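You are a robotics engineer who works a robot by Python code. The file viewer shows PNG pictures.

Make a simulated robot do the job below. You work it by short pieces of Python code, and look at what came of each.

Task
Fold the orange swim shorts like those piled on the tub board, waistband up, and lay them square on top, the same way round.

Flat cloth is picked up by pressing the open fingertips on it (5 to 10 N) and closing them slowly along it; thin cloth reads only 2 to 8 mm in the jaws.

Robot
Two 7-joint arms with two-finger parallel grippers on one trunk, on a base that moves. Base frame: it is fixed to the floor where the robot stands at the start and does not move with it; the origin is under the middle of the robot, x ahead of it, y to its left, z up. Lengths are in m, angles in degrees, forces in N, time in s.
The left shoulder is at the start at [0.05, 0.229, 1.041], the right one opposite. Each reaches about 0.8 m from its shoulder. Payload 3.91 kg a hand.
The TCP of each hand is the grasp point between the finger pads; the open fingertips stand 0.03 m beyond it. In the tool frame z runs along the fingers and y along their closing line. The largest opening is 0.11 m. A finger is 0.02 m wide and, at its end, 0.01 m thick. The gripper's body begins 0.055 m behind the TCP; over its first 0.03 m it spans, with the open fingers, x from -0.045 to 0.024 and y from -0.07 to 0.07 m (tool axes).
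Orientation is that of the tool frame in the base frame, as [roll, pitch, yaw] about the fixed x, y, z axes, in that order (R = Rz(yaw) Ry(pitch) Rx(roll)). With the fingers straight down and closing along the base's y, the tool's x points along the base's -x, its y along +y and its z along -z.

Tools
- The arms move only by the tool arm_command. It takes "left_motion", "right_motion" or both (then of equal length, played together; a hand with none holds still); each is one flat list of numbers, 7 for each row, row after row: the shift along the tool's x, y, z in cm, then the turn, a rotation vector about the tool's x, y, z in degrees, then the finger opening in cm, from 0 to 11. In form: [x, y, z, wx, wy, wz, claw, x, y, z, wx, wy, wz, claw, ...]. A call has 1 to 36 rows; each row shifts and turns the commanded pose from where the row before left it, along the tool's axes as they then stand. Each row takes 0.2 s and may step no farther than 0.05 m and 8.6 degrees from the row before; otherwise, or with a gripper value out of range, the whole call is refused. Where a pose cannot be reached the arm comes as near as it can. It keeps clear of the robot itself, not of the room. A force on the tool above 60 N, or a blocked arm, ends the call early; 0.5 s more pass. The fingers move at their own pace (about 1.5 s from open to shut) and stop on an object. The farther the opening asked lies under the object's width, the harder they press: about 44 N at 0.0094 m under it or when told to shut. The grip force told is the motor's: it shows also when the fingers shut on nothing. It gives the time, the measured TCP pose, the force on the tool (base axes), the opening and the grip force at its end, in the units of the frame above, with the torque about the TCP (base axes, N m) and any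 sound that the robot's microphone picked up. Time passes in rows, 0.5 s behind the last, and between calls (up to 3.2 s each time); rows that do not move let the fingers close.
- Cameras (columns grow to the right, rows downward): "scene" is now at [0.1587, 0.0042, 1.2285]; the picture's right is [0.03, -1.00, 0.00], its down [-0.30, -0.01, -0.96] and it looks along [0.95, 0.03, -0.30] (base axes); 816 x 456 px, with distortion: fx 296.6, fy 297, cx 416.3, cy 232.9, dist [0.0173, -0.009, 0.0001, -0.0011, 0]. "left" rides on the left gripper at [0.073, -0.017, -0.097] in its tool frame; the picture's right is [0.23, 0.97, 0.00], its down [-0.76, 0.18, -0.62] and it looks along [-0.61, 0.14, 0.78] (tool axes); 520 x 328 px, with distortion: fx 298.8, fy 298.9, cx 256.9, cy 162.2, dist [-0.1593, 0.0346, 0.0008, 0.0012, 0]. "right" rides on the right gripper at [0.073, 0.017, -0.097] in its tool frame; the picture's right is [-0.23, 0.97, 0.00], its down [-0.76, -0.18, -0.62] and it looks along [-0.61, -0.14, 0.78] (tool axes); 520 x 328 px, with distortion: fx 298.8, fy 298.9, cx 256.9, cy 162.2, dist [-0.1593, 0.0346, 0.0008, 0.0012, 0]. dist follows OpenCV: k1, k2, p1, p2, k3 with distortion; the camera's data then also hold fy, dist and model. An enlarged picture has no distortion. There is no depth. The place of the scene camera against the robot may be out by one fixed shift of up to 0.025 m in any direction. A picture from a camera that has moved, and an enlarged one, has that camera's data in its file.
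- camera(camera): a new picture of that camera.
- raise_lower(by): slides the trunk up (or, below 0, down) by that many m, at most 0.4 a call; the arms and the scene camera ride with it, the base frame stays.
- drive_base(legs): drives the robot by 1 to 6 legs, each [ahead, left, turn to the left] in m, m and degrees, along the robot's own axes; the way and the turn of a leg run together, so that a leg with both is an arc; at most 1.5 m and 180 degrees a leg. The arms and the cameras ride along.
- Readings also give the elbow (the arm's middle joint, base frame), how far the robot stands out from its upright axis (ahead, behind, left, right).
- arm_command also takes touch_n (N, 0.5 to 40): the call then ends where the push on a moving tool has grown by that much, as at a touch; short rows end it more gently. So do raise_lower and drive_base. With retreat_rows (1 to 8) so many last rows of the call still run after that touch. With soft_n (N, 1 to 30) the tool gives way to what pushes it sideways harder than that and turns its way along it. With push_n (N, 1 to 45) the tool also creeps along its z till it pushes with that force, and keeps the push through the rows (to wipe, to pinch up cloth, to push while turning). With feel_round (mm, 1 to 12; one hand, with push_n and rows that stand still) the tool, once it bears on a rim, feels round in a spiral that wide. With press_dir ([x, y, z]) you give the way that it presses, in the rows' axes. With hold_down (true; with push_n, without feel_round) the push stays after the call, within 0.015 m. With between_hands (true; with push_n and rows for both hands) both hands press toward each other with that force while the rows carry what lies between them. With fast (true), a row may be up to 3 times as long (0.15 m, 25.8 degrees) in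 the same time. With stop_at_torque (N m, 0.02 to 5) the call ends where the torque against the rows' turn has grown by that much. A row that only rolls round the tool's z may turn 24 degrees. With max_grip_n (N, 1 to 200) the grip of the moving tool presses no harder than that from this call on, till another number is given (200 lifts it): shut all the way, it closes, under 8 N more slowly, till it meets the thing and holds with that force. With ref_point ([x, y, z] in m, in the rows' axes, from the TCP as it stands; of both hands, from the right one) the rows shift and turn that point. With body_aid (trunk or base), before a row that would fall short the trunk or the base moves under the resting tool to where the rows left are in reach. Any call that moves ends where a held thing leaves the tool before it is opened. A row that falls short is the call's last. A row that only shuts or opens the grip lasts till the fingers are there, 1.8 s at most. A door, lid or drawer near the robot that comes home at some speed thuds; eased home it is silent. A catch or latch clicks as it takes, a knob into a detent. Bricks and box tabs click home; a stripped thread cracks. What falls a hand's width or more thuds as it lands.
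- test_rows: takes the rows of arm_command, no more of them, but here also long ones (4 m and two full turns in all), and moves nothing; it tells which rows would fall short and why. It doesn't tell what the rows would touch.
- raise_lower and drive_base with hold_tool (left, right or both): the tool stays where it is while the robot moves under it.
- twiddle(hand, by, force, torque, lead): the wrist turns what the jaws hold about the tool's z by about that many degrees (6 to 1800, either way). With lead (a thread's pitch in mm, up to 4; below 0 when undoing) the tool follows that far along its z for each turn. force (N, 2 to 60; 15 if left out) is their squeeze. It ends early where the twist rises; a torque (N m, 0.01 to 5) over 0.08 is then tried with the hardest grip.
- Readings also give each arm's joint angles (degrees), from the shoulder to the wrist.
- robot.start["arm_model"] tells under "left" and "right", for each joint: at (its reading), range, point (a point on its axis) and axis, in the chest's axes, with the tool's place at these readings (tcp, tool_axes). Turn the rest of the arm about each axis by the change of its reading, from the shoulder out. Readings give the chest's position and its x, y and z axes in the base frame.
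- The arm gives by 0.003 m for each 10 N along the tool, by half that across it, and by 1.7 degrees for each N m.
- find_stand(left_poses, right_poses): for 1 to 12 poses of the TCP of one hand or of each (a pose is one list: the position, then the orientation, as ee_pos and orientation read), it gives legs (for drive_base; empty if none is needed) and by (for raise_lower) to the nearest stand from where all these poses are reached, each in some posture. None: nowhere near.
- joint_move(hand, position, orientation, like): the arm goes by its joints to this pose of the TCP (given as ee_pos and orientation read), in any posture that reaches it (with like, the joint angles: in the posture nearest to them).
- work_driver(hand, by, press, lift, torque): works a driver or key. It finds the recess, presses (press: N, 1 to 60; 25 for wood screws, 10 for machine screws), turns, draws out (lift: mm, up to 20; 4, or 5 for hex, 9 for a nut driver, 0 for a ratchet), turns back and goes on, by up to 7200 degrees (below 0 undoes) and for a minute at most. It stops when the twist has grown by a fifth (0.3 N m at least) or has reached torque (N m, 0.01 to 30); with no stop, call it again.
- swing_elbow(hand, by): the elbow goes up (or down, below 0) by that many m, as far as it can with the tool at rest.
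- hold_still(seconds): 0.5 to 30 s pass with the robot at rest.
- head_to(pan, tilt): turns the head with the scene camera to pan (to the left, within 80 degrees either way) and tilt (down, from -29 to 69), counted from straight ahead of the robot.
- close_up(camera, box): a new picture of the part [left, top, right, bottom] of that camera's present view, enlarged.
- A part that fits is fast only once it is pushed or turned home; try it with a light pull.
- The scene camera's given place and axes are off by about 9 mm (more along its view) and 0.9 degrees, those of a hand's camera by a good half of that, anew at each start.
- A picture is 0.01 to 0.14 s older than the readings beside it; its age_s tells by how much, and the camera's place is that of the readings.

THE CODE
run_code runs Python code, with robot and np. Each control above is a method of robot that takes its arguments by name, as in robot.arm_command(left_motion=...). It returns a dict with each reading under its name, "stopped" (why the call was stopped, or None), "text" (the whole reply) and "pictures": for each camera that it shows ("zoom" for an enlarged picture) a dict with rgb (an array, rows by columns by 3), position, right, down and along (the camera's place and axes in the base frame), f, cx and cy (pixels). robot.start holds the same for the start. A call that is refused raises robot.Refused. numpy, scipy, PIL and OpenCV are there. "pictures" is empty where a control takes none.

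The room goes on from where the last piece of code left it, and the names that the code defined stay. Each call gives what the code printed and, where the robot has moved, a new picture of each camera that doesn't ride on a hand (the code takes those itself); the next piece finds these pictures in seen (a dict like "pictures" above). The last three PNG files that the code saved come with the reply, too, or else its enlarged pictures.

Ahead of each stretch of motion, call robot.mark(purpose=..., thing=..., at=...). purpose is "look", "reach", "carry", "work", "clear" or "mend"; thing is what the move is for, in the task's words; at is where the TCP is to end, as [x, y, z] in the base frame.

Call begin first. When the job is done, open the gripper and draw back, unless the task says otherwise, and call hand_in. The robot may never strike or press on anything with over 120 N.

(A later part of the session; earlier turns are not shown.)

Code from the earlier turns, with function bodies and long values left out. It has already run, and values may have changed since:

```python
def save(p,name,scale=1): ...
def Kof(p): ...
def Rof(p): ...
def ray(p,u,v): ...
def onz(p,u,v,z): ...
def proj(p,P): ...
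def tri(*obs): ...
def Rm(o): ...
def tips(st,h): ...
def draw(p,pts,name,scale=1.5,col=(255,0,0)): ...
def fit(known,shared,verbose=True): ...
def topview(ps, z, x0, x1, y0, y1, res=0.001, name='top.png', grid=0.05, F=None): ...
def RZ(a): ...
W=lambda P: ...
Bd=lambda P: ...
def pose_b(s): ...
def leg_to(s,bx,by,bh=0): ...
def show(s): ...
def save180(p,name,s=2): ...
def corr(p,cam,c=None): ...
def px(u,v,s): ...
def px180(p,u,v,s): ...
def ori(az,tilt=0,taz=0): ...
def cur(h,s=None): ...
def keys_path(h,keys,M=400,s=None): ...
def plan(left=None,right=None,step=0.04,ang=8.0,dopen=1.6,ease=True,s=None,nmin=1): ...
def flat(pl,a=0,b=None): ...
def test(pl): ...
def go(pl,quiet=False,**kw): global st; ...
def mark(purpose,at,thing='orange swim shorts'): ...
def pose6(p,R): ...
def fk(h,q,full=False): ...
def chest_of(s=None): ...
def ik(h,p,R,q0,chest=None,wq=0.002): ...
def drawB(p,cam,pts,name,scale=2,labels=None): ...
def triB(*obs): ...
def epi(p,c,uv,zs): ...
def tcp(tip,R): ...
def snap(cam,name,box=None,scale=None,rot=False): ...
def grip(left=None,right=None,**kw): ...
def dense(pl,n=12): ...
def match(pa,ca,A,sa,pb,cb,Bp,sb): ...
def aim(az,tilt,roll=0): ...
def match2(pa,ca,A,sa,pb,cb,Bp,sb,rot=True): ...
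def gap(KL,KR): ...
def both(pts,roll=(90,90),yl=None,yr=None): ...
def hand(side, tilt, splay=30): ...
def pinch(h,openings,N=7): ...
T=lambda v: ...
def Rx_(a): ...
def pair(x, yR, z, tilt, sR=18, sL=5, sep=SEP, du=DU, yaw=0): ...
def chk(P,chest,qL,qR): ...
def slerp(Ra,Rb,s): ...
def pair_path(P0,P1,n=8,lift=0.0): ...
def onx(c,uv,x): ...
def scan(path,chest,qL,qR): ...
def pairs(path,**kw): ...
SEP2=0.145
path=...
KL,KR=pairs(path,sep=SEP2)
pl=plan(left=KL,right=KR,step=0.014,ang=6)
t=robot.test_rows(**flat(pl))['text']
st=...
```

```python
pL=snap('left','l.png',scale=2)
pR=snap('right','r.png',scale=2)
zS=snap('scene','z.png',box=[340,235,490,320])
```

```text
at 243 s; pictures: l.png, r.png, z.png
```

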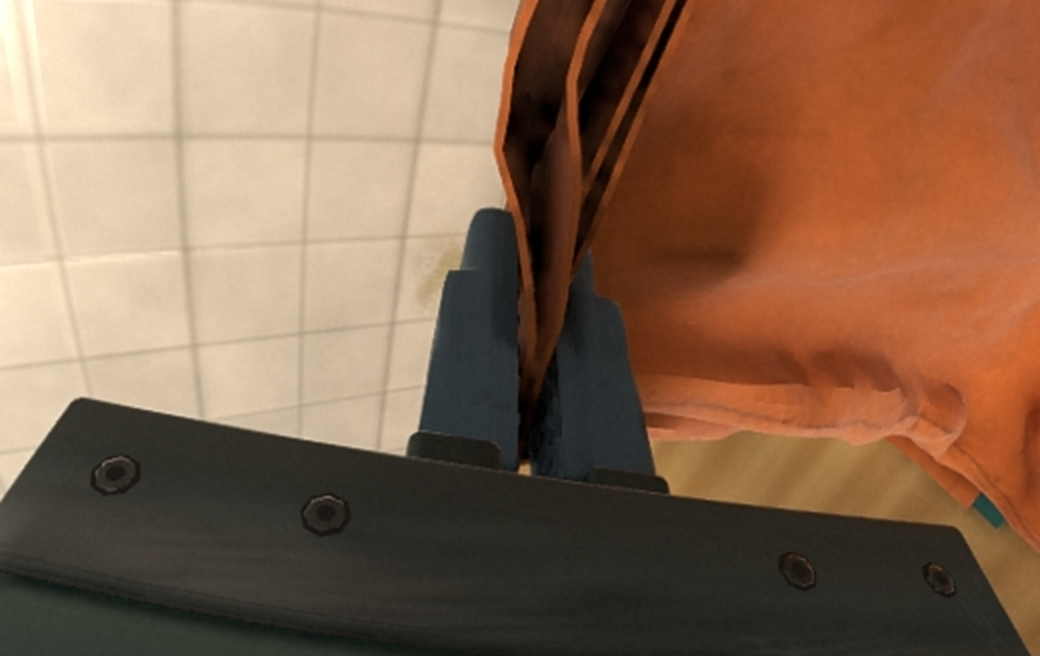

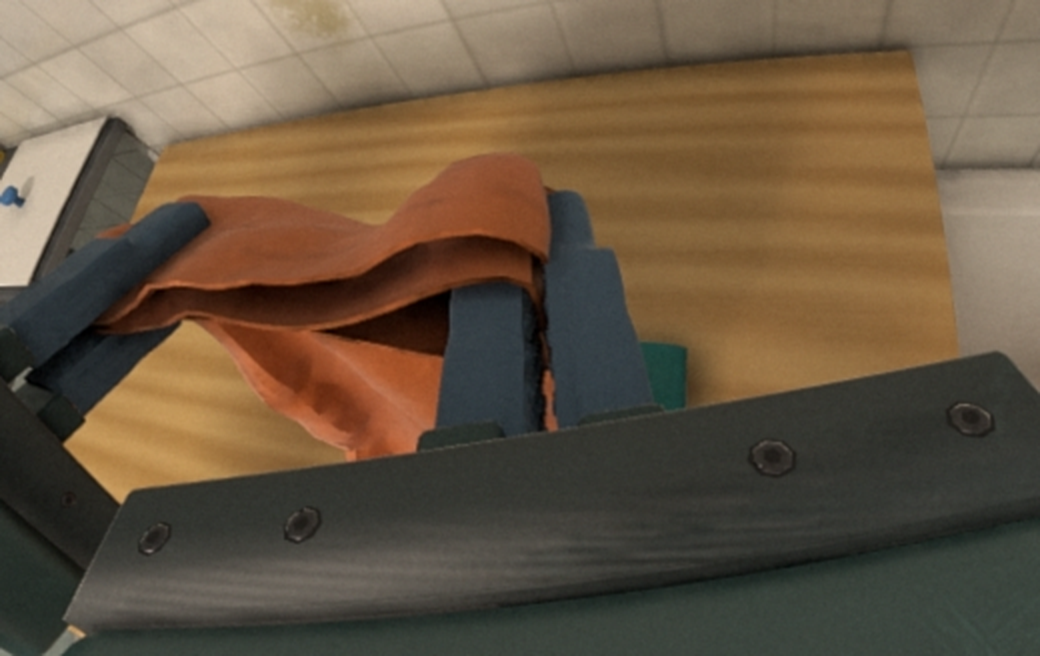

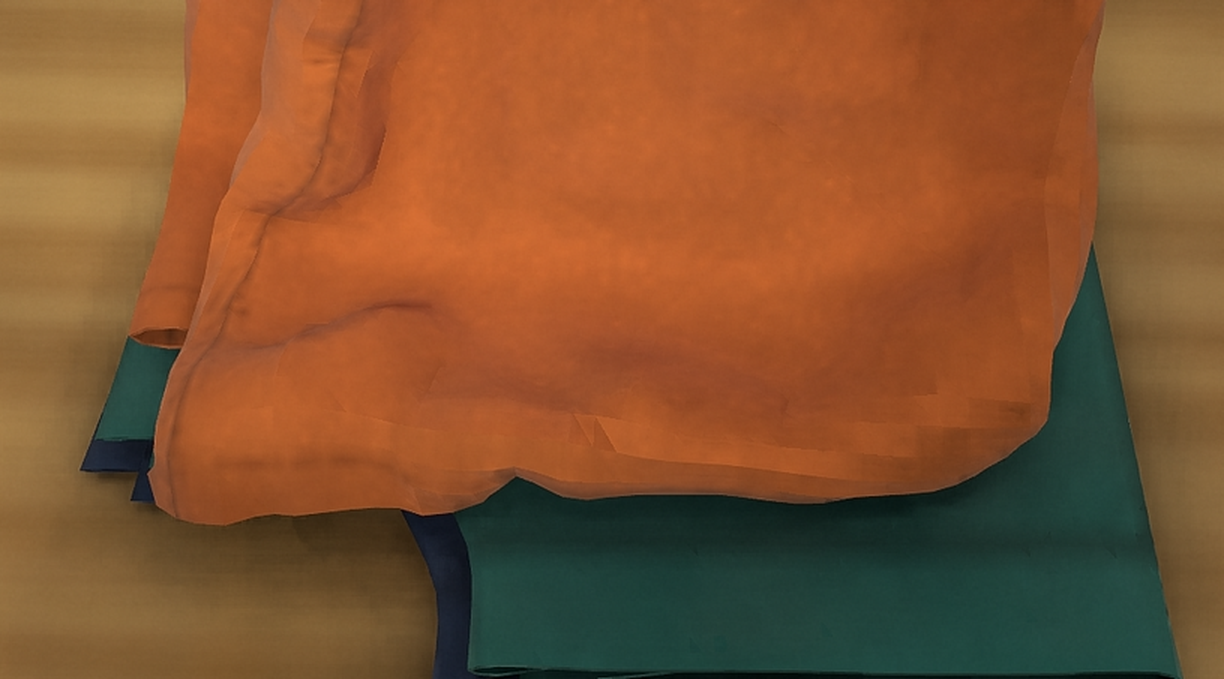

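```python
path=[(0.905,-0.252,1.135,62)]
KL,KR=pairs(path,sep=SEP2)
pl=plan(left=KL,right=KR,step=0.012,ang=6)
t=robot.test_rows(**flat(pl))['text']; print(t)
if 'every row' in t:
    mark('work',KR[-1][0])
    st=go(pl)
    pS=snap('scene','s.png',scale=1.5)
    z1=snap('scene','z.png',box=[340,215,490,330])
    topview([corr(pS,'scene')],0.79,0.6,1.1,-0.35,0.15,res=0.0006,F=W,name='top.png')
```

```text
every row is in reach
left p [ 0.914 -0.107  1.129] z [ 0.88 -0.09 -0.47] y [-0.47  0.   -0.88] F [-0.9, -1.9, -0.7] open 0.0053 grip 44.6 q [105.7, 10.2, -111.7, 68.3, -130.3, 47.4, -8.6] elb [0.55 0.13 1.27]
right p [ 0.905 -0.252  1.134] z [ 0.84  0.31 -0.45] y [ 0.27 -0.95 -0.15] F [1.8, 2.0, 0.2] open 0.0032 grip 43.9 q [91.3, 33.5, -86.9, 79.9, -127.7, 39.7, 52.9] elb [ 0.53 -0.51  1.2 ]
t 244.6 base [ 0.201 -0.126  0.2  ] chest z 1.1915 stopped None
["left joints allow a turn about the tool's z of: [180.0, -210.0]", "right joints allow a turn about the tool's z of: [170.0, -280.0]", 'stops so far: 1']
at 246 s; pictures: scene, s.png, z.png, top.png
```

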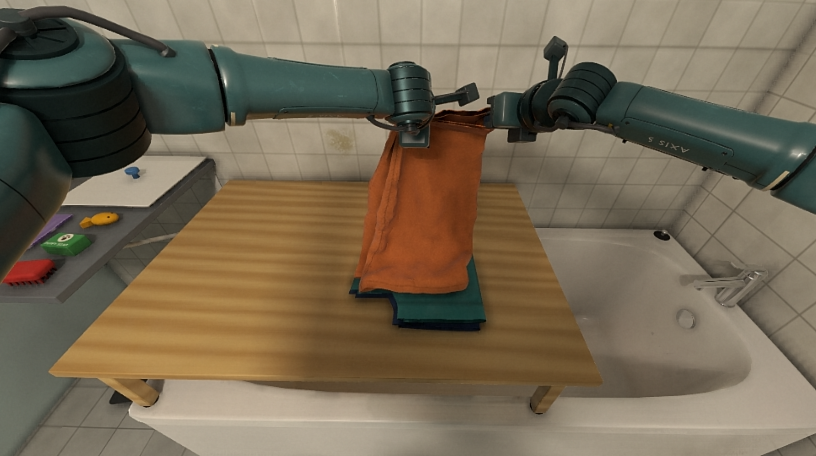

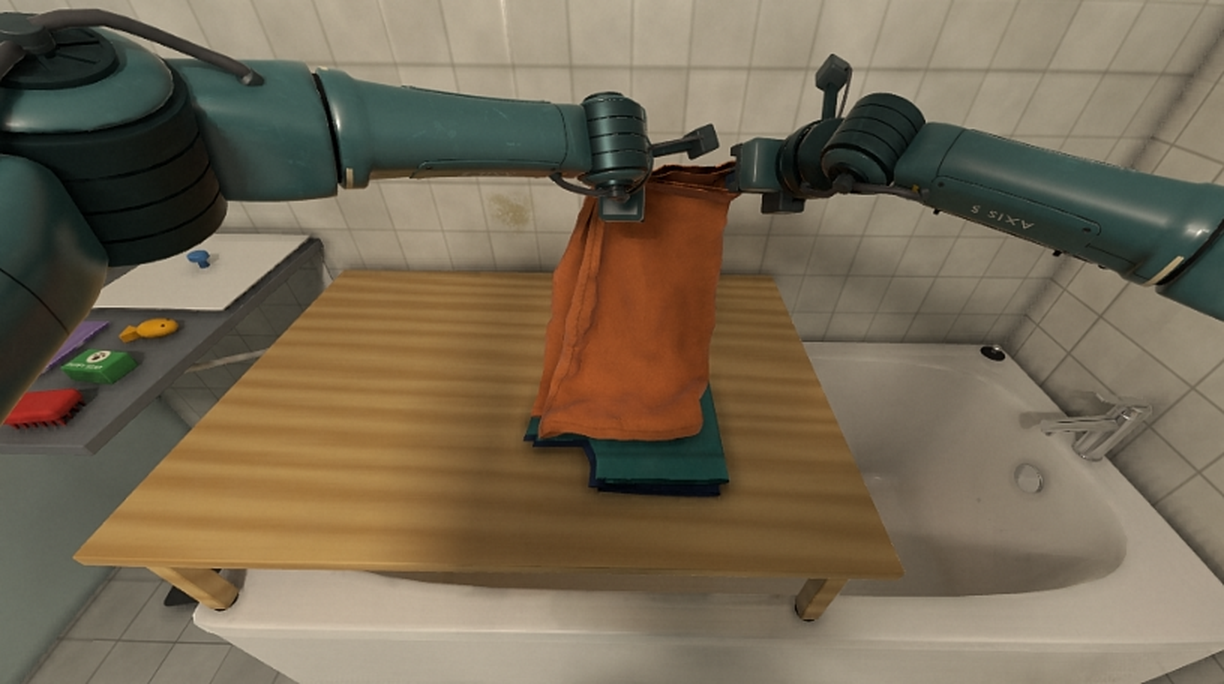

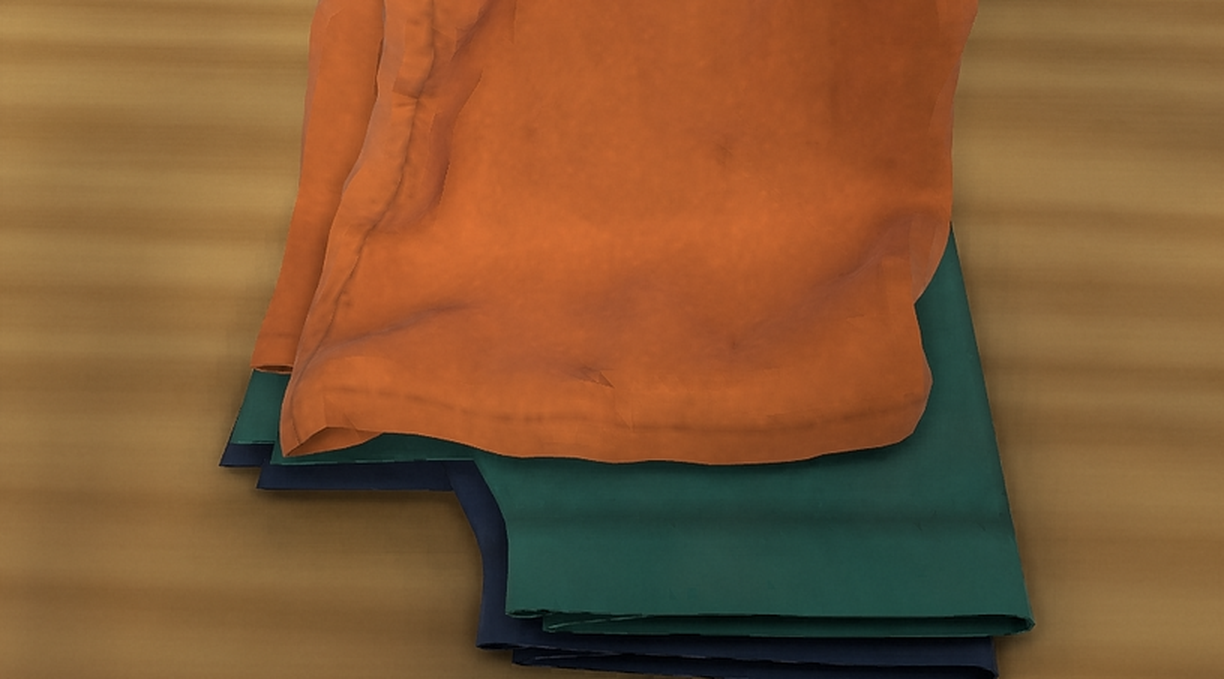

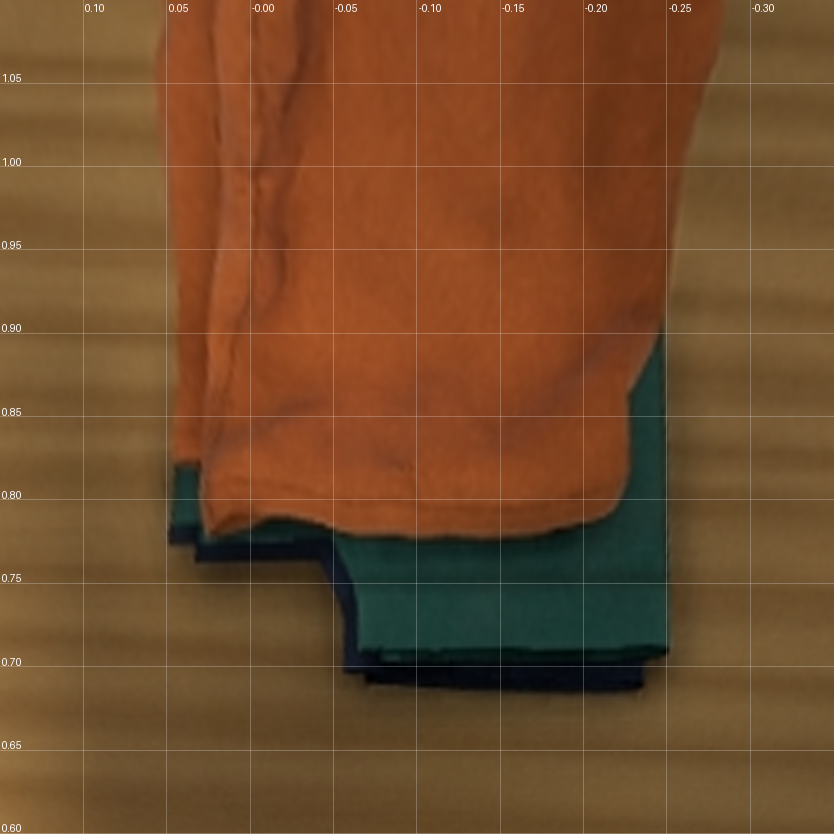

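```python
path=[(0.932,-0.253,1.128,62),(0.958,-0.254,1.09,62),(0.962,-0.254,1.055,62)]
KL,KR=pairs(path,sep=SEP2)
pl=plan(left=KL,right=KR,step=0.013,ang=6)
t=robot.test_rows(**flat(pl))['text']; print(t)
if 'every row' in t:
    mark('work',KR[-1][0])
    st=go(pl)
    pS=snap('scene','s.png',scale=1.5)
    z1=snap('scene','z.png',box=[340,180,490,330])
    topview([corr(pS,'scene')],0.79,0.6,1.1,-0.35,0.15,res=0.0006,F=W,name='top.png')
```

```text
every row is in reach
left p [ 0.972 -0.109  1.05 ] z [ 0.88 -0.09 -0.47] y [-0.47  0.   -0.88] F [-0.8, -2.1, -0.5] open 0.0053 grip 44.1 q [93.4, -0.2, -114.2, 42.2, -129.2, 34.4, -15.4] elb [0.57 0.08 1.2 ]
right p [ 0.961 -0.254  1.056] z [ 0.84  0.31 -0.45] y [ 0.27 -0.95 -0.15] F [1.9, 1.5, 0.7] open 0.0032 grip 43.7 q [84.3, 24.1, -89.1, 59.0, -124.2, 26.6, 43.9] elb [ 0.55 -0.47  1.16]
t 248.0 base [ 0.201 -0.126  0.2  ] chest z 1.1912 stopped None
["left joints allow a turn about the tool's z of: [160.0, -210.0]", "right joints allow a turn about the tool's z of: [180.0, -300.0]", 'stops so far: 1']
at 249 s; pictures: scene, s.png, z.png, top.png
```

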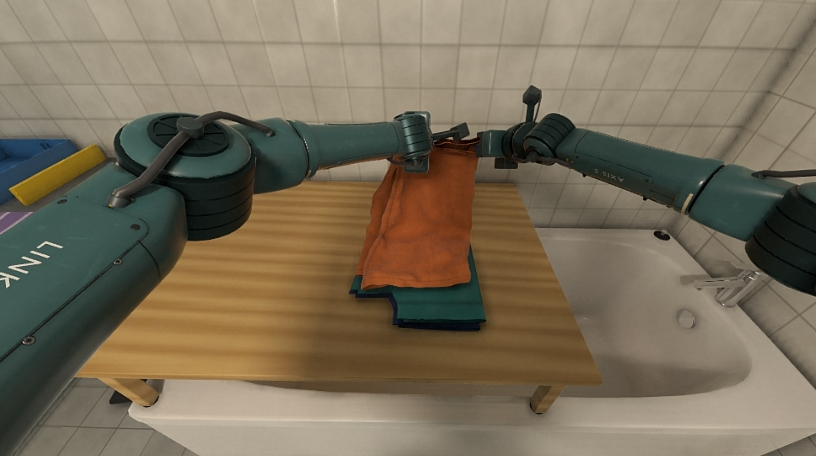

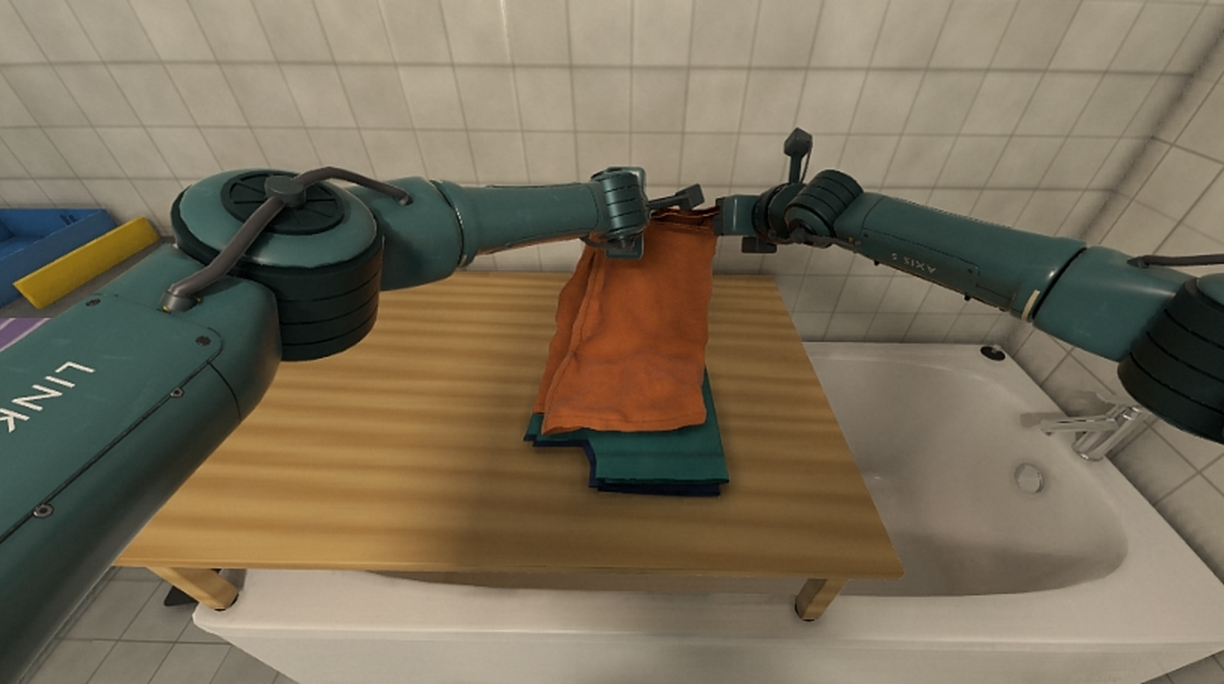

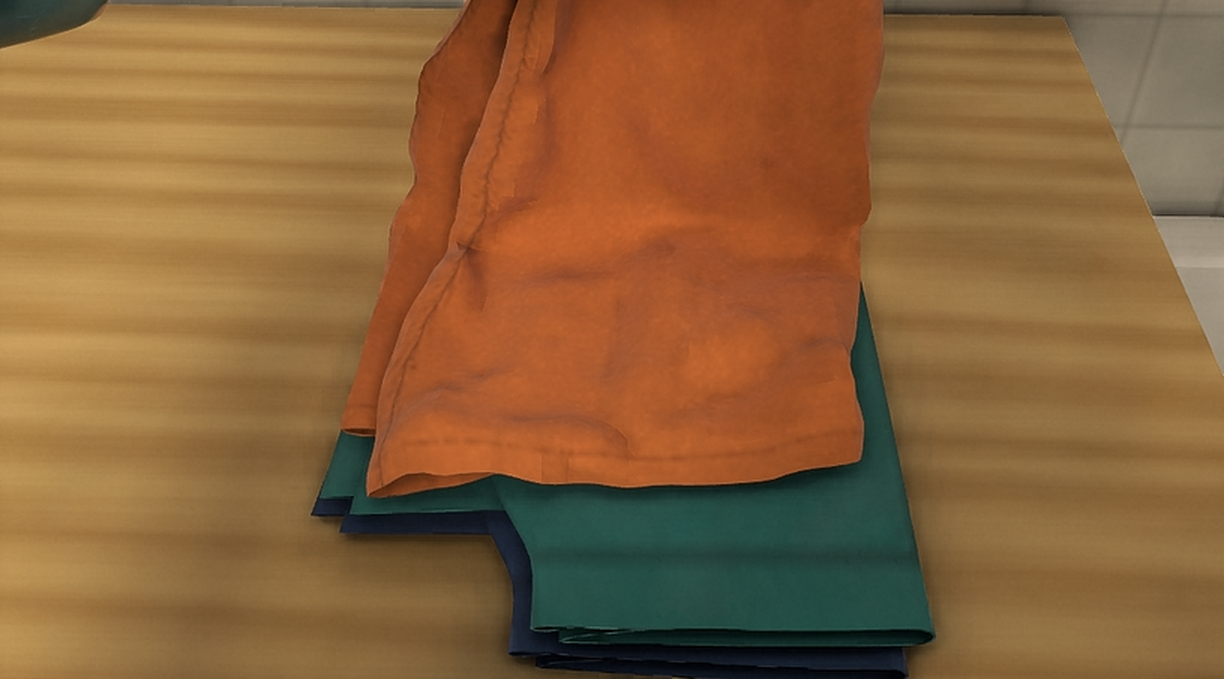

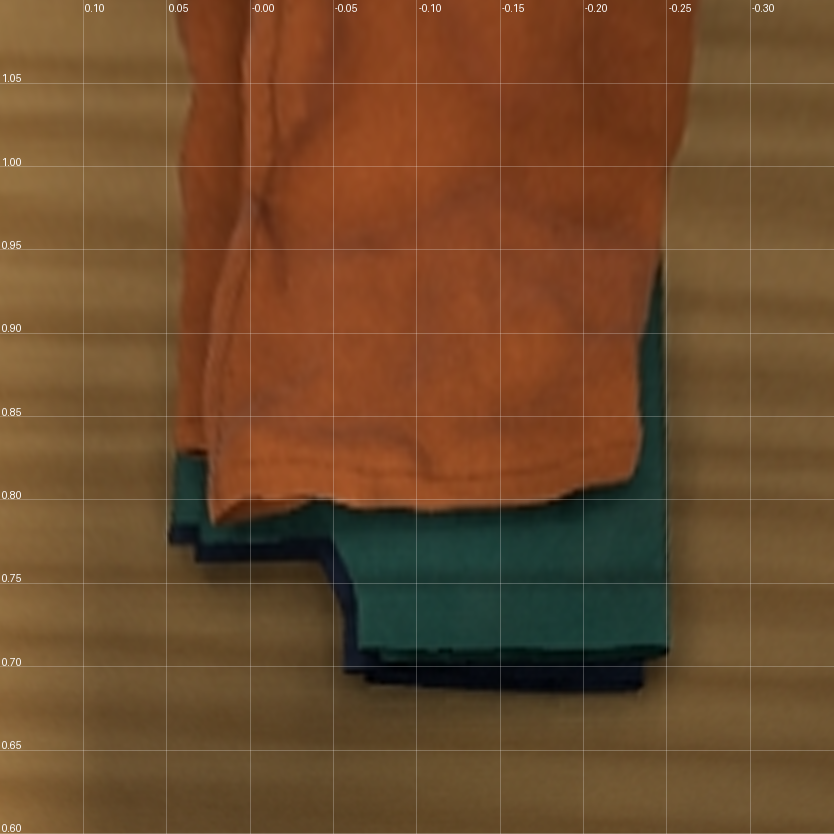

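```python
path=[(0.952,-0.253,1.03,62),(0.89,-0.25,0.968,61)]
KL,KR=pairs(path,sep=SEP2)
pl=plan(left=KL,right=KR,step=0.016,ang=6)
t=robot.test_rows(**flat(pl))['text']; print(t)
qL1=np.array(st['left_joint angles']); qR1=np.array(st['right_joint angles'])
ph2=[(0.89,-0.25,0.968,61),(0.80,-0.247,0.885,60),(0.74,-0.245,0.835,60),(0.722,-0.245,0.826,60),(0.66,-0.26,0.855,60),(0.62,-0.28,0.90,56)]
for cz in (0.92,0.95,0.98,1.0):
    print(cz,scan(ph2,(0.201,-0.126,0,cz),qL1,qR1))
if 'every row' in t:
    mark('work',KR[-1][0])
    st=go(pl)
    pS=snap('scene','s.png',scale=1.5)
    z1=snap('scene','z.png',box=[340,180,490,330])
```

```text
every row is in reach
0.92 okok(-116,-114) okok(-132,-132) okok(-140,-144) okok(-142,-146) okok(-136,-142) ok--(-122,-121)
0.95 okok(-119,-117) okok(-136,-137) okok(-145,-150) okok(-146,-152) okok(-141,-149) ok--(-127,-127)
0.98 okok(-123,-121) okok(-140,-142) okok(-149,-155) okok(-151,-158) okok(-146,-156) ok--(-132,-135)
1.0 okok(-126,-124) okok(-143,-145) okok(-152,-159) okok(-154,-161) okok(-149,-159) ok--(-136,-140)
left p [ 0.899 -0.106  0.964] z [ 0.87 -0.09 -0.48] y [-0.48 -0.   -0.88] F [-0.8, -2.3, 0.0] open 0.0053 grip 43.5 q [89.7, 8.3, -117.6, 66.8, -152.6, 44.6, 10.8] elb [0.56 0.13 1.18]
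right p [ 0.89  -0.251  0.968] z [ 0.83  0.31 -0.46] y [ 0.27 -0.95 -0.15] F [2.0, 2.0, 0.4] open 0.0032 grip 44.3 q [70.1, 32.6, -83.6, 78.5, -152.9, 31.4, 65.0] elb [ 0.51 -0.51  1.1 ]
t 251.2 base [ 0.201 -0.126  0.2  ] chest z 1.191 stopped None
["left joints allow a turn about the tool's z of: [200.0, -180.0]", "right joints allow a turn about the tool's z of: [180.0, -270.0]", 'stops so far: 1']
at 251 s; pictures: scene, s.png, z.png
```

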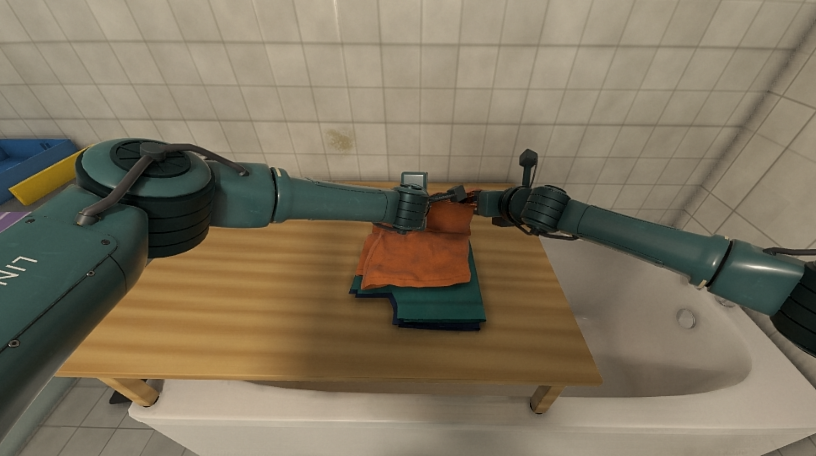

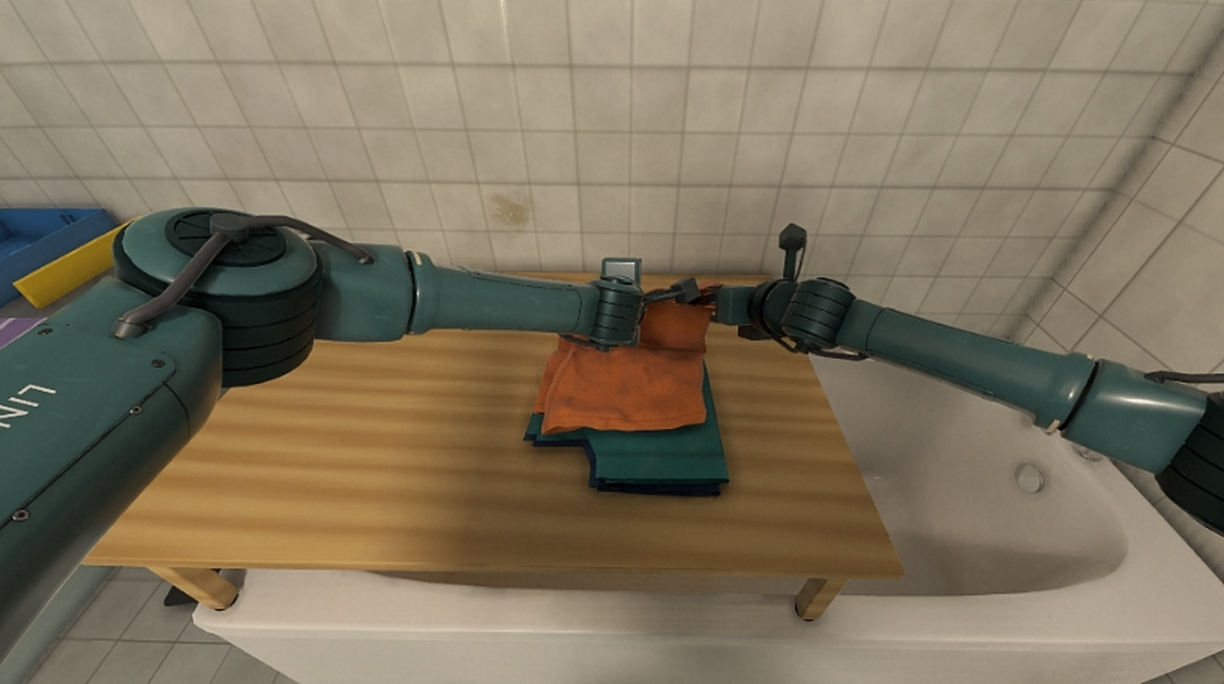

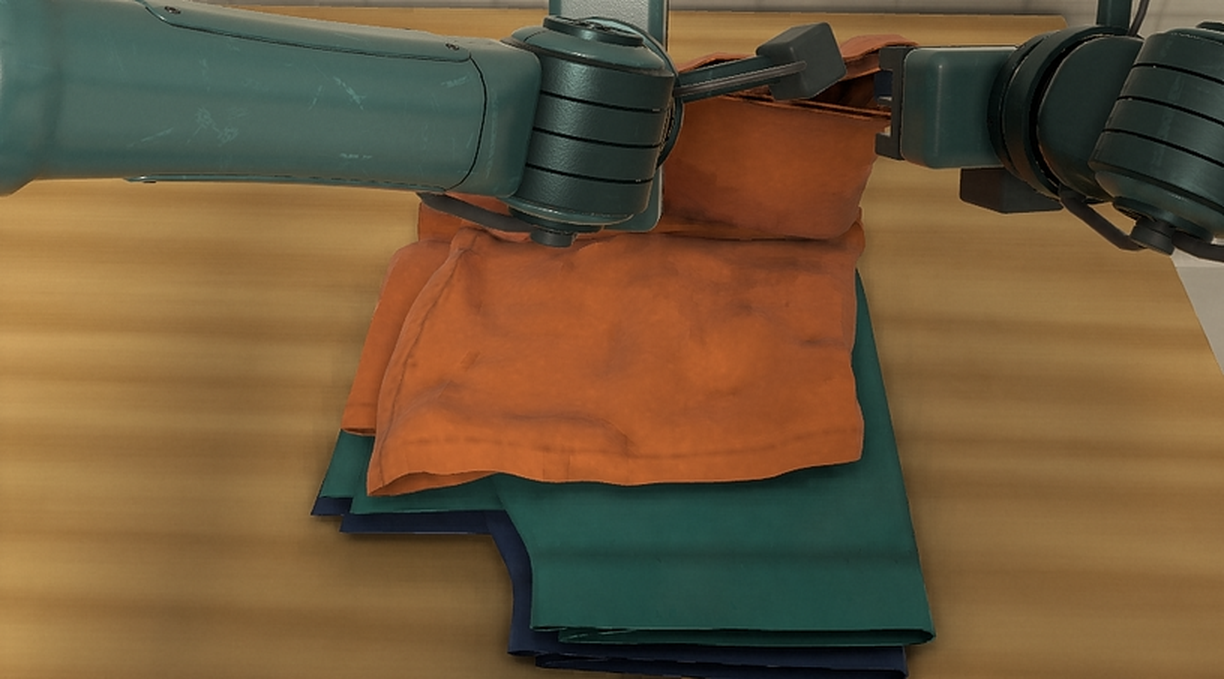

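```python
mark('work',cur('right')[0])
st=robot.raise_lower(by=-0.225,hold_tool='both')
show(st)
pS=snap('scene','s.png',scale=1.5)
pL=snap('left','l.png',scale=2)
pR=snap('right','r.png',scale=2)
```

```text
left p [ 0.899 -0.106  0.964] z [ 0.87 -0.09 -0.48] y [-0.48 -0.   -0.88] F [-0.9, -2.8, 0.1] open 0.0053 grip 43.9 q [112.4, 11.5, -109.8, 70.6, -121.5, 50.7, -14.2] elb [0.54 0.14 1.08]
right p [ 0.89  -0.25   0.969] z [ 0.83  0.31 -0.46] y [ 0.27 -0.95 -0.15] F [2.1, 2.2, 0.5] open 0.0032 grip 44.6 q [95.7, 34.0, -82.5, 81.9, -121.2, 47.2, 48.4] elb [ 0.52 -0.52  1.  ]
t 255.4 base [ 0.201 -0.126  0.2  ] chest z 0.9679 stopped None
['stops so far: 1']
at 256 s; pictures: scene, s.png, l.png, r.png
```

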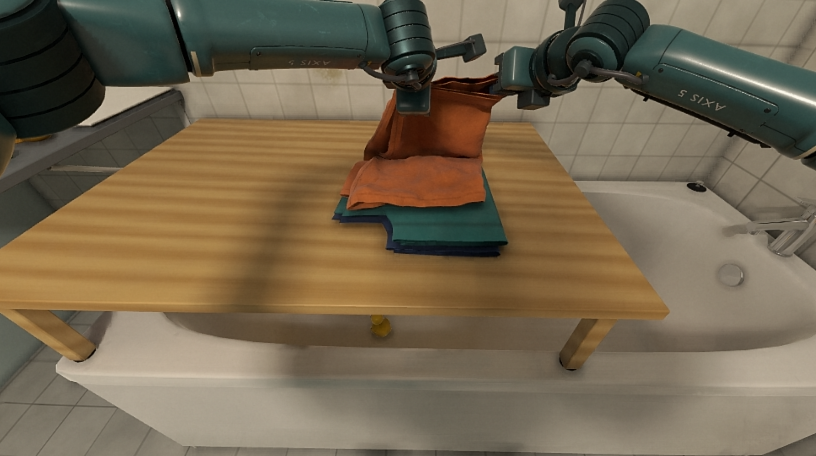

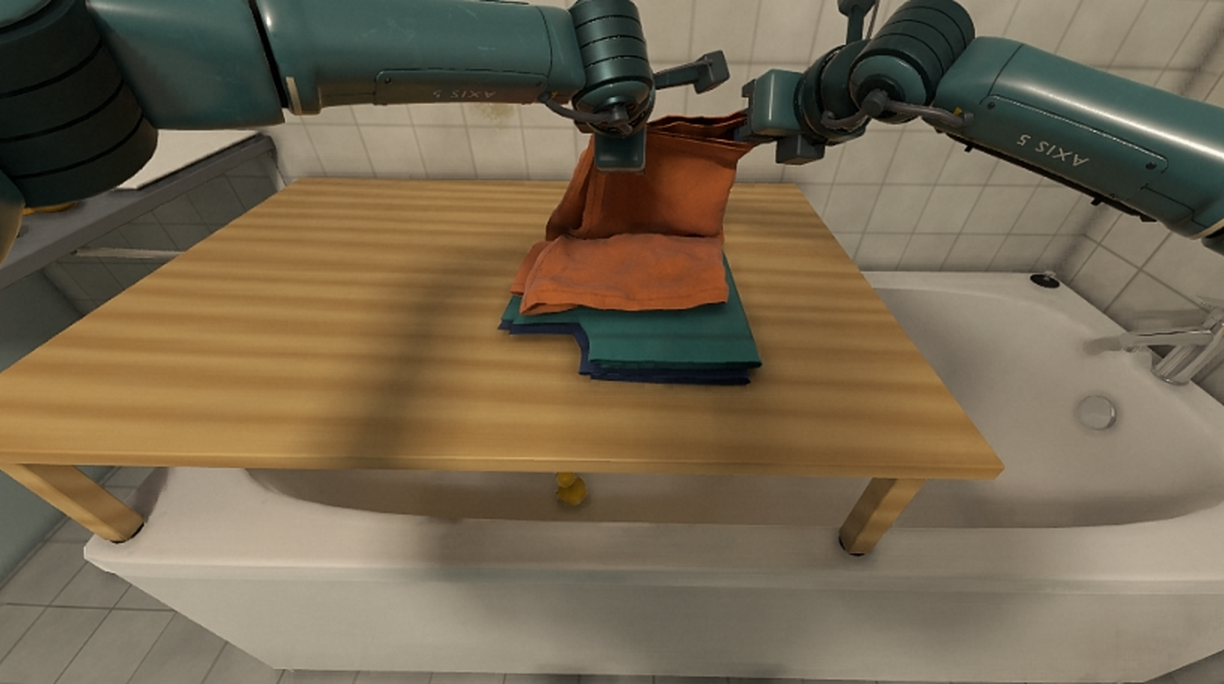

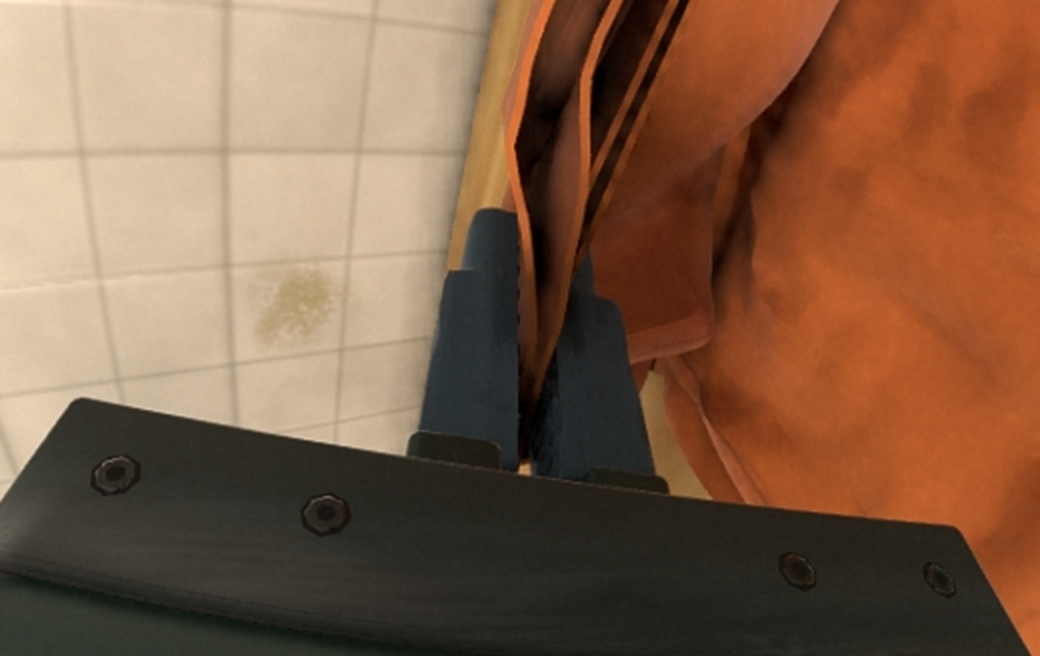

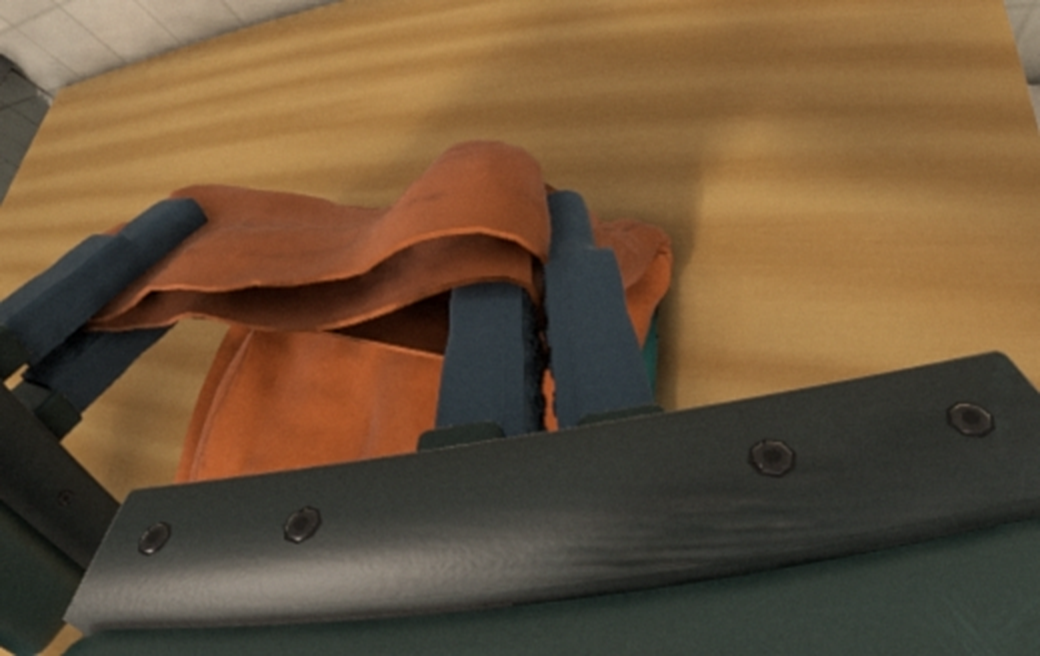

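```python
cR=corr(pR,'right')
for nm,uv in [('far corner',(662,228)),('far edge',(620,221)),('green edge top',(660,305)),('green edge low',(657,390))]:
    print(nm,[np.round(Bd(onz(cR,*px(uv[0],uv[1],2),z)),3) for z in (0.78,0.80,0.82)])
z1=snap('scene','z.png',box=[320,60,530,265])
z2=snap('right','r.png',box=[260,80,400,220])
```

```text
far corner [array([ 1.014, -0.243,  0.78 ]), array([ 1.003, -0.246,  0.8  ]), array([ 0.992, -0.249,  0.82 ])]
far edge [array([ 1.02 , -0.219,  0.78 ]), array([ 1.008, -0.223,  0.8  ]), array([ 0.996, -0.228,  0.82 ])]
green edge top [array([ 0.968, -0.245,  0.78 ]), array([ 0.96 , -0.248,  0.8  ]), array([ 0.951, -0.251,  0.82 ])]
green edge low [array([ 0.921, -0.247,  0.78 ]), array([ 0.916, -0.25 ,  0.8  ]), array([ 0.911, -0.253,  0.82 ])]
at 256 s; pictures: z.png, r.png
```

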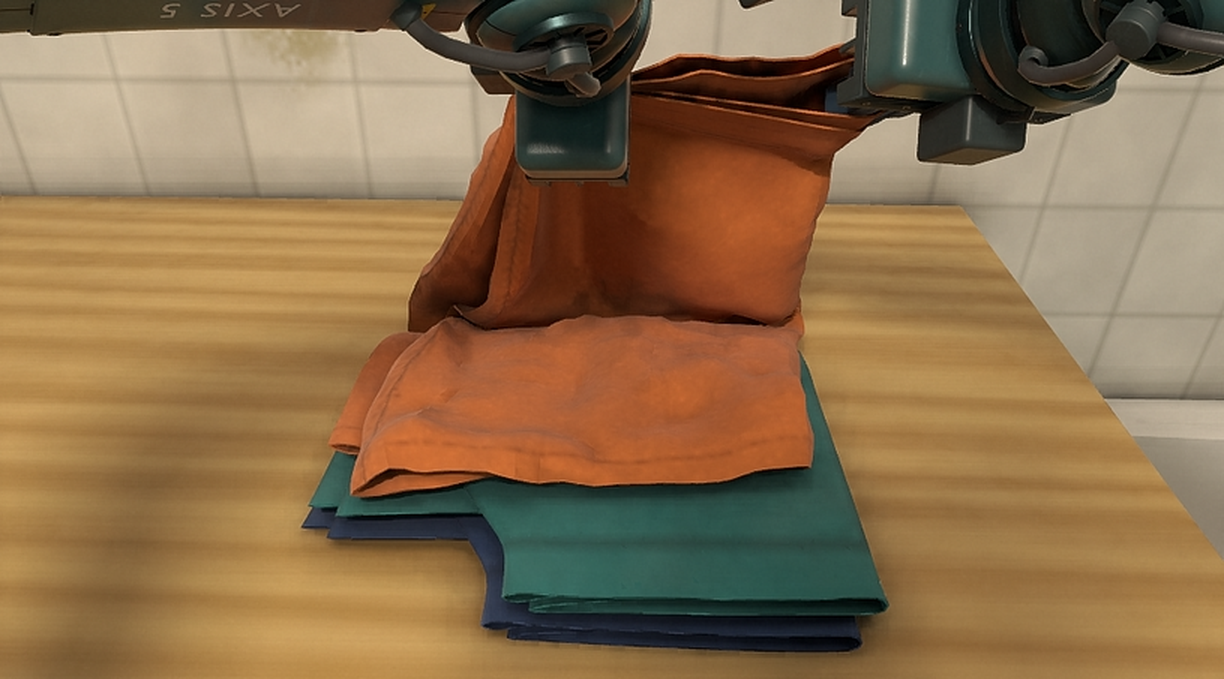

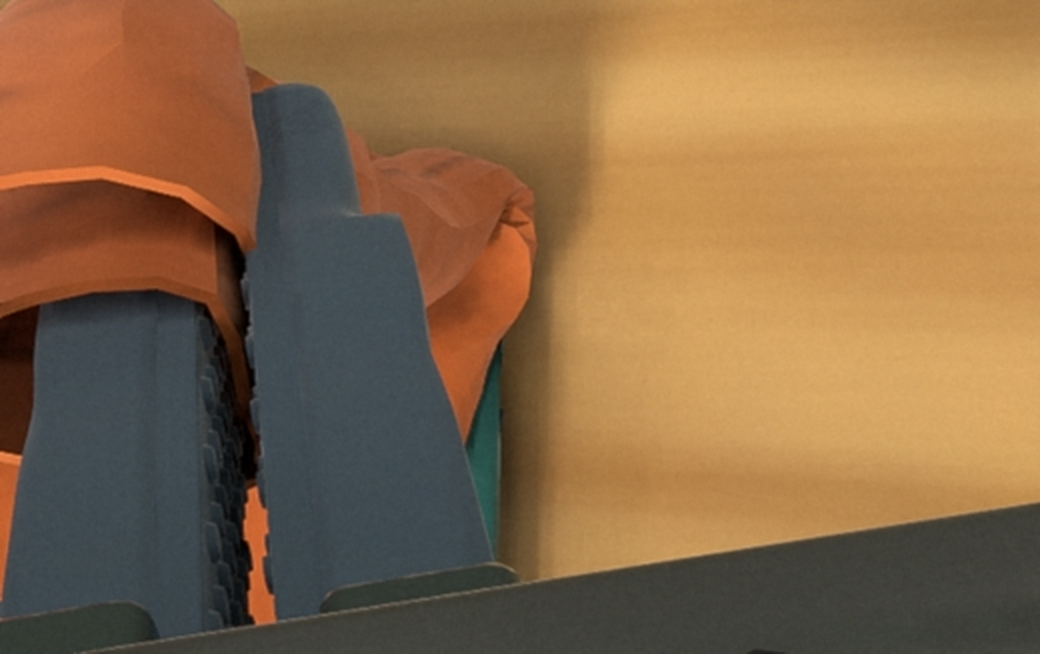

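```python
path=[(0.81,-0.247,0.90,60),(0.745,-0.245,0.845,60)]
KL,KR=pairs(path,sep=SEP2)
pl=plan(left=KL,right=KR,step=0.016,ang=6)
t=robot.test_rows(**flat(pl))['text']; print(t)
if 'every row' in t:
    mark('work',KR[-1][0])
    st=go(pl)
    pS=snap('scene','s.png',scale=1.5)
    pL=snap('left','l.png',scale=2)
    pR=snap('right','r.png',scale=2)
```

```text
every row is in reach
left p [ 0.755 -0.1    0.84 ] z [ 0.86 -0.09 -0.49] y [-0.5   0.   -0.87] F [-0.8, -3.7, 0.2] open 0.0053 grip 44.1 q [107.6, 20.6, -115.3, 110.1, -145.6, 69.0, 18.0] elb [0.54 0.19 1.05]
right p [ 0.745 -0.245  0.845] z [ 0.83  0.31 -0.47] y [ 0.26 -0.95 -0.15] F [2.8, 3.4, 0.2] open 0.0032 grip 43.3 q [80.0, 49.0, -84.5, 120.3, -151.3, 56.8, 77.5] elb [ 0.47 -0.58  0.93]
t 258.5 base [ 0.201 -0.126  0.2  ] chest z 0.9655 stopped None
["left joints allow a turn about the tool's z of: [220.0, -190.0]", "right joints allow a turn about the tool's z of: [150.0, -300.0]", 'stops so far: 1']
at 260 s; pictures: scene, s.png, l.png, r.png
```

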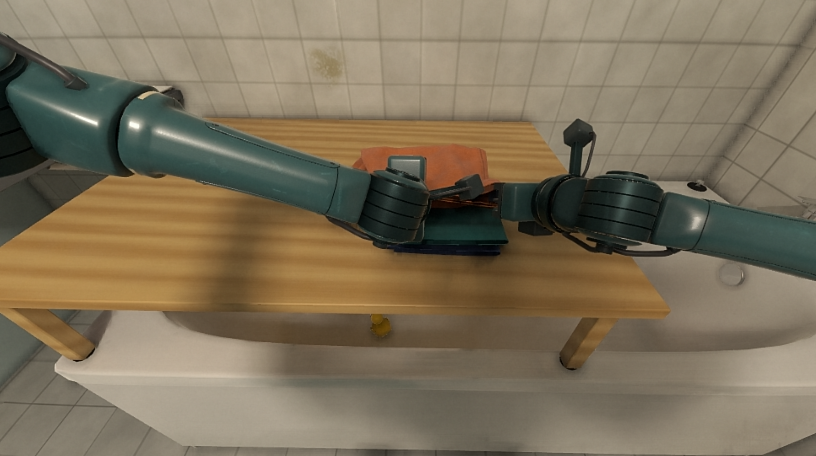

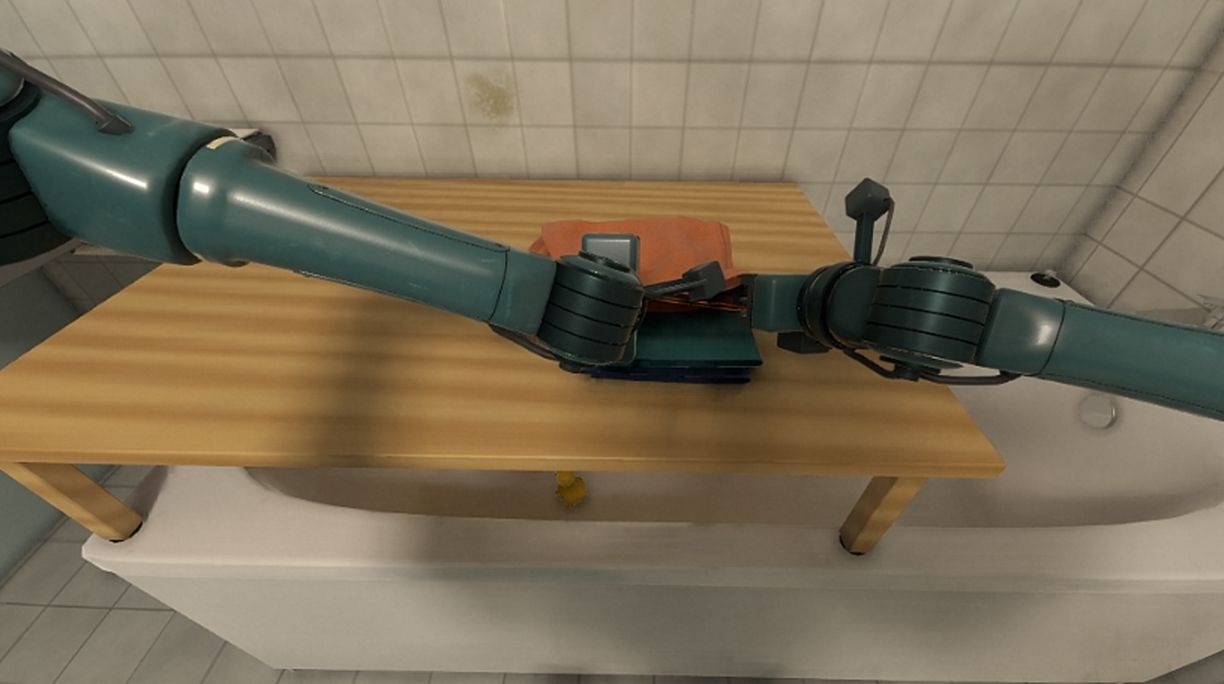

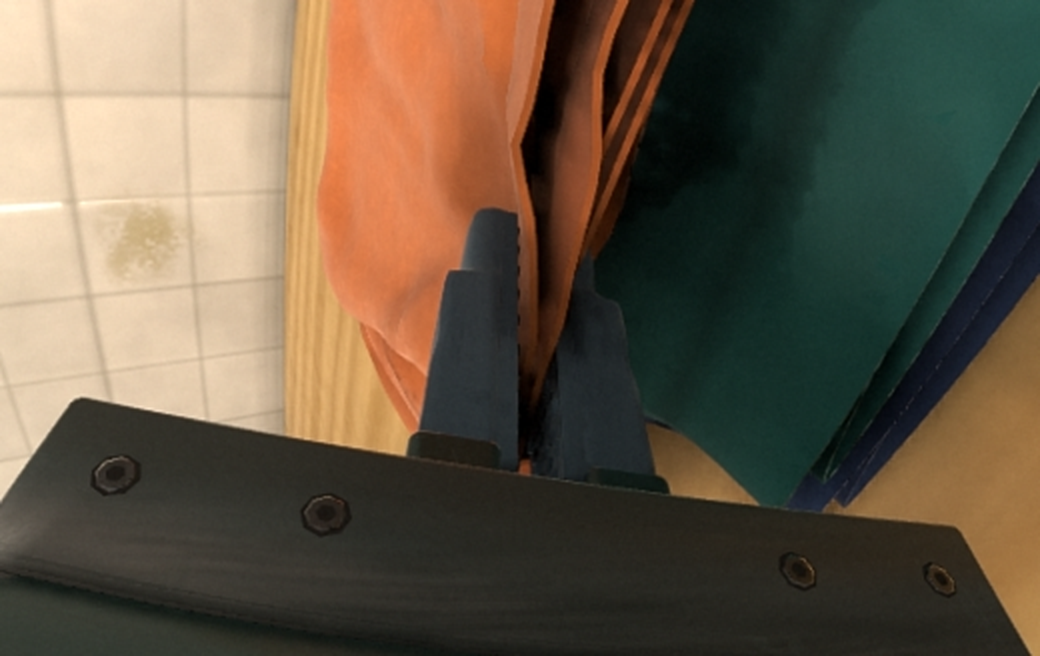

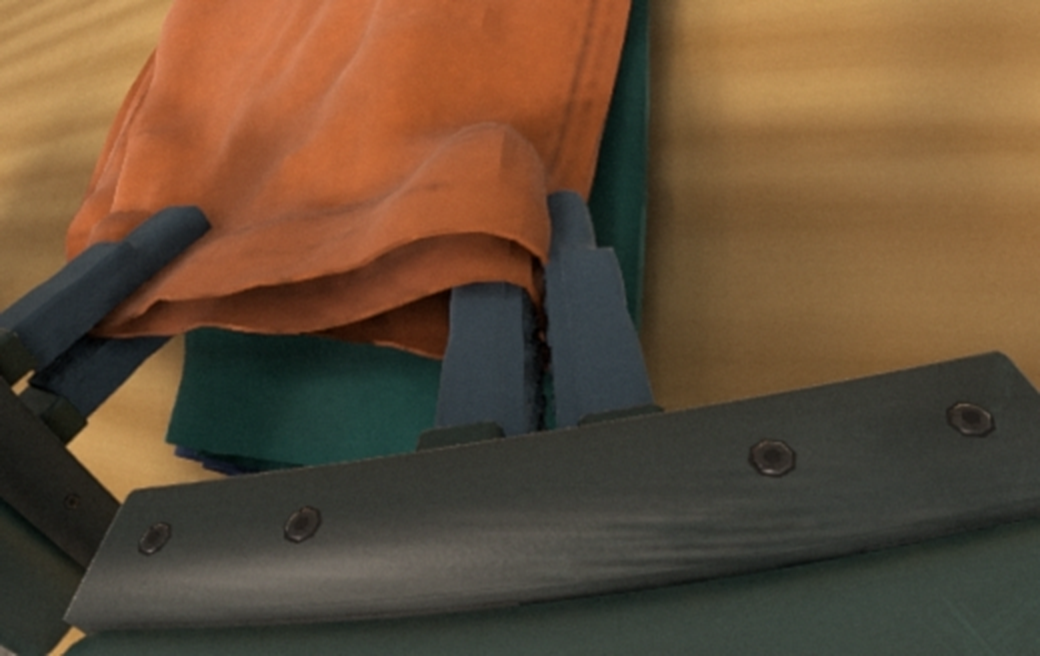

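```python
cR=corr(pR,'right'); cS=corr(pS,'scene')
for nm,uv,zs in [('or edge far',(631,2),(0.80,0.81)),('or edge near',(592,190),(0.80,0.81)),('green far',(648,20),(0.78,0.79)),('green near',(643,300),(0.78,0.79)),('green L corner',(167,441),(0.775,0.785)),('hemB corner',(68,250),(0.785,0.795))]:
    print(nm,[np.round(Bd(onz(cR,*px(uv[0],uv[1],2),z)),3) for z in zs])
for nm,uv in [('far R',(728,224)),('far mid',(680,216)),('far L',(548,221))]:
    print(nm,[np.round(Bd(onz(cS,*px(uv[0],uv[1],1.5),z)),3) for z in (0.805,0.815,0.825)])
z1=snap('scene','z.png',box=[340,130,530,265])
```

```text
or edge far [array([ 0.881, -0.246,  0.8  ]), array([ 0.869, -0.249,  0.81 ])]
or edge near [array([ 0.801, -0.239,  0.8  ]), array([ 0.795, -0.242,  0.81 ])]
green far [array([ 0.892, -0.249,  0.78 ]), array([ 0.881, -0.251,  0.79 ])]
green near [array([ 0.773, -0.254,  0.78 ]), array([ 0.769, -0.256,  0.79 ])]
green L corner [array([ 0.709, -0.056,  0.775]), array([ 0.709, -0.069,  0.785])]
hemB corner [array([0.802, 0.069, 0.785]), array([0.796, 0.048, 0.795])]
far R [array([ 1.011, -0.26 ,  0.805]), array([ 0.989, -0.255,  0.815]), array([ 0.967, -0.251,  0.825])]
far mid [array([ 1.039, -0.188,  0.805]), array([ 1.016, -0.185,  0.815]), array([ 0.993, -0.183,  0.825])]
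far L [array([1.016, 0.021, 0.805]), array([0.994, 0.017, 0.815]), array([0.972, 0.012, 0.825])]
at 260 s; pictures: z.png
```

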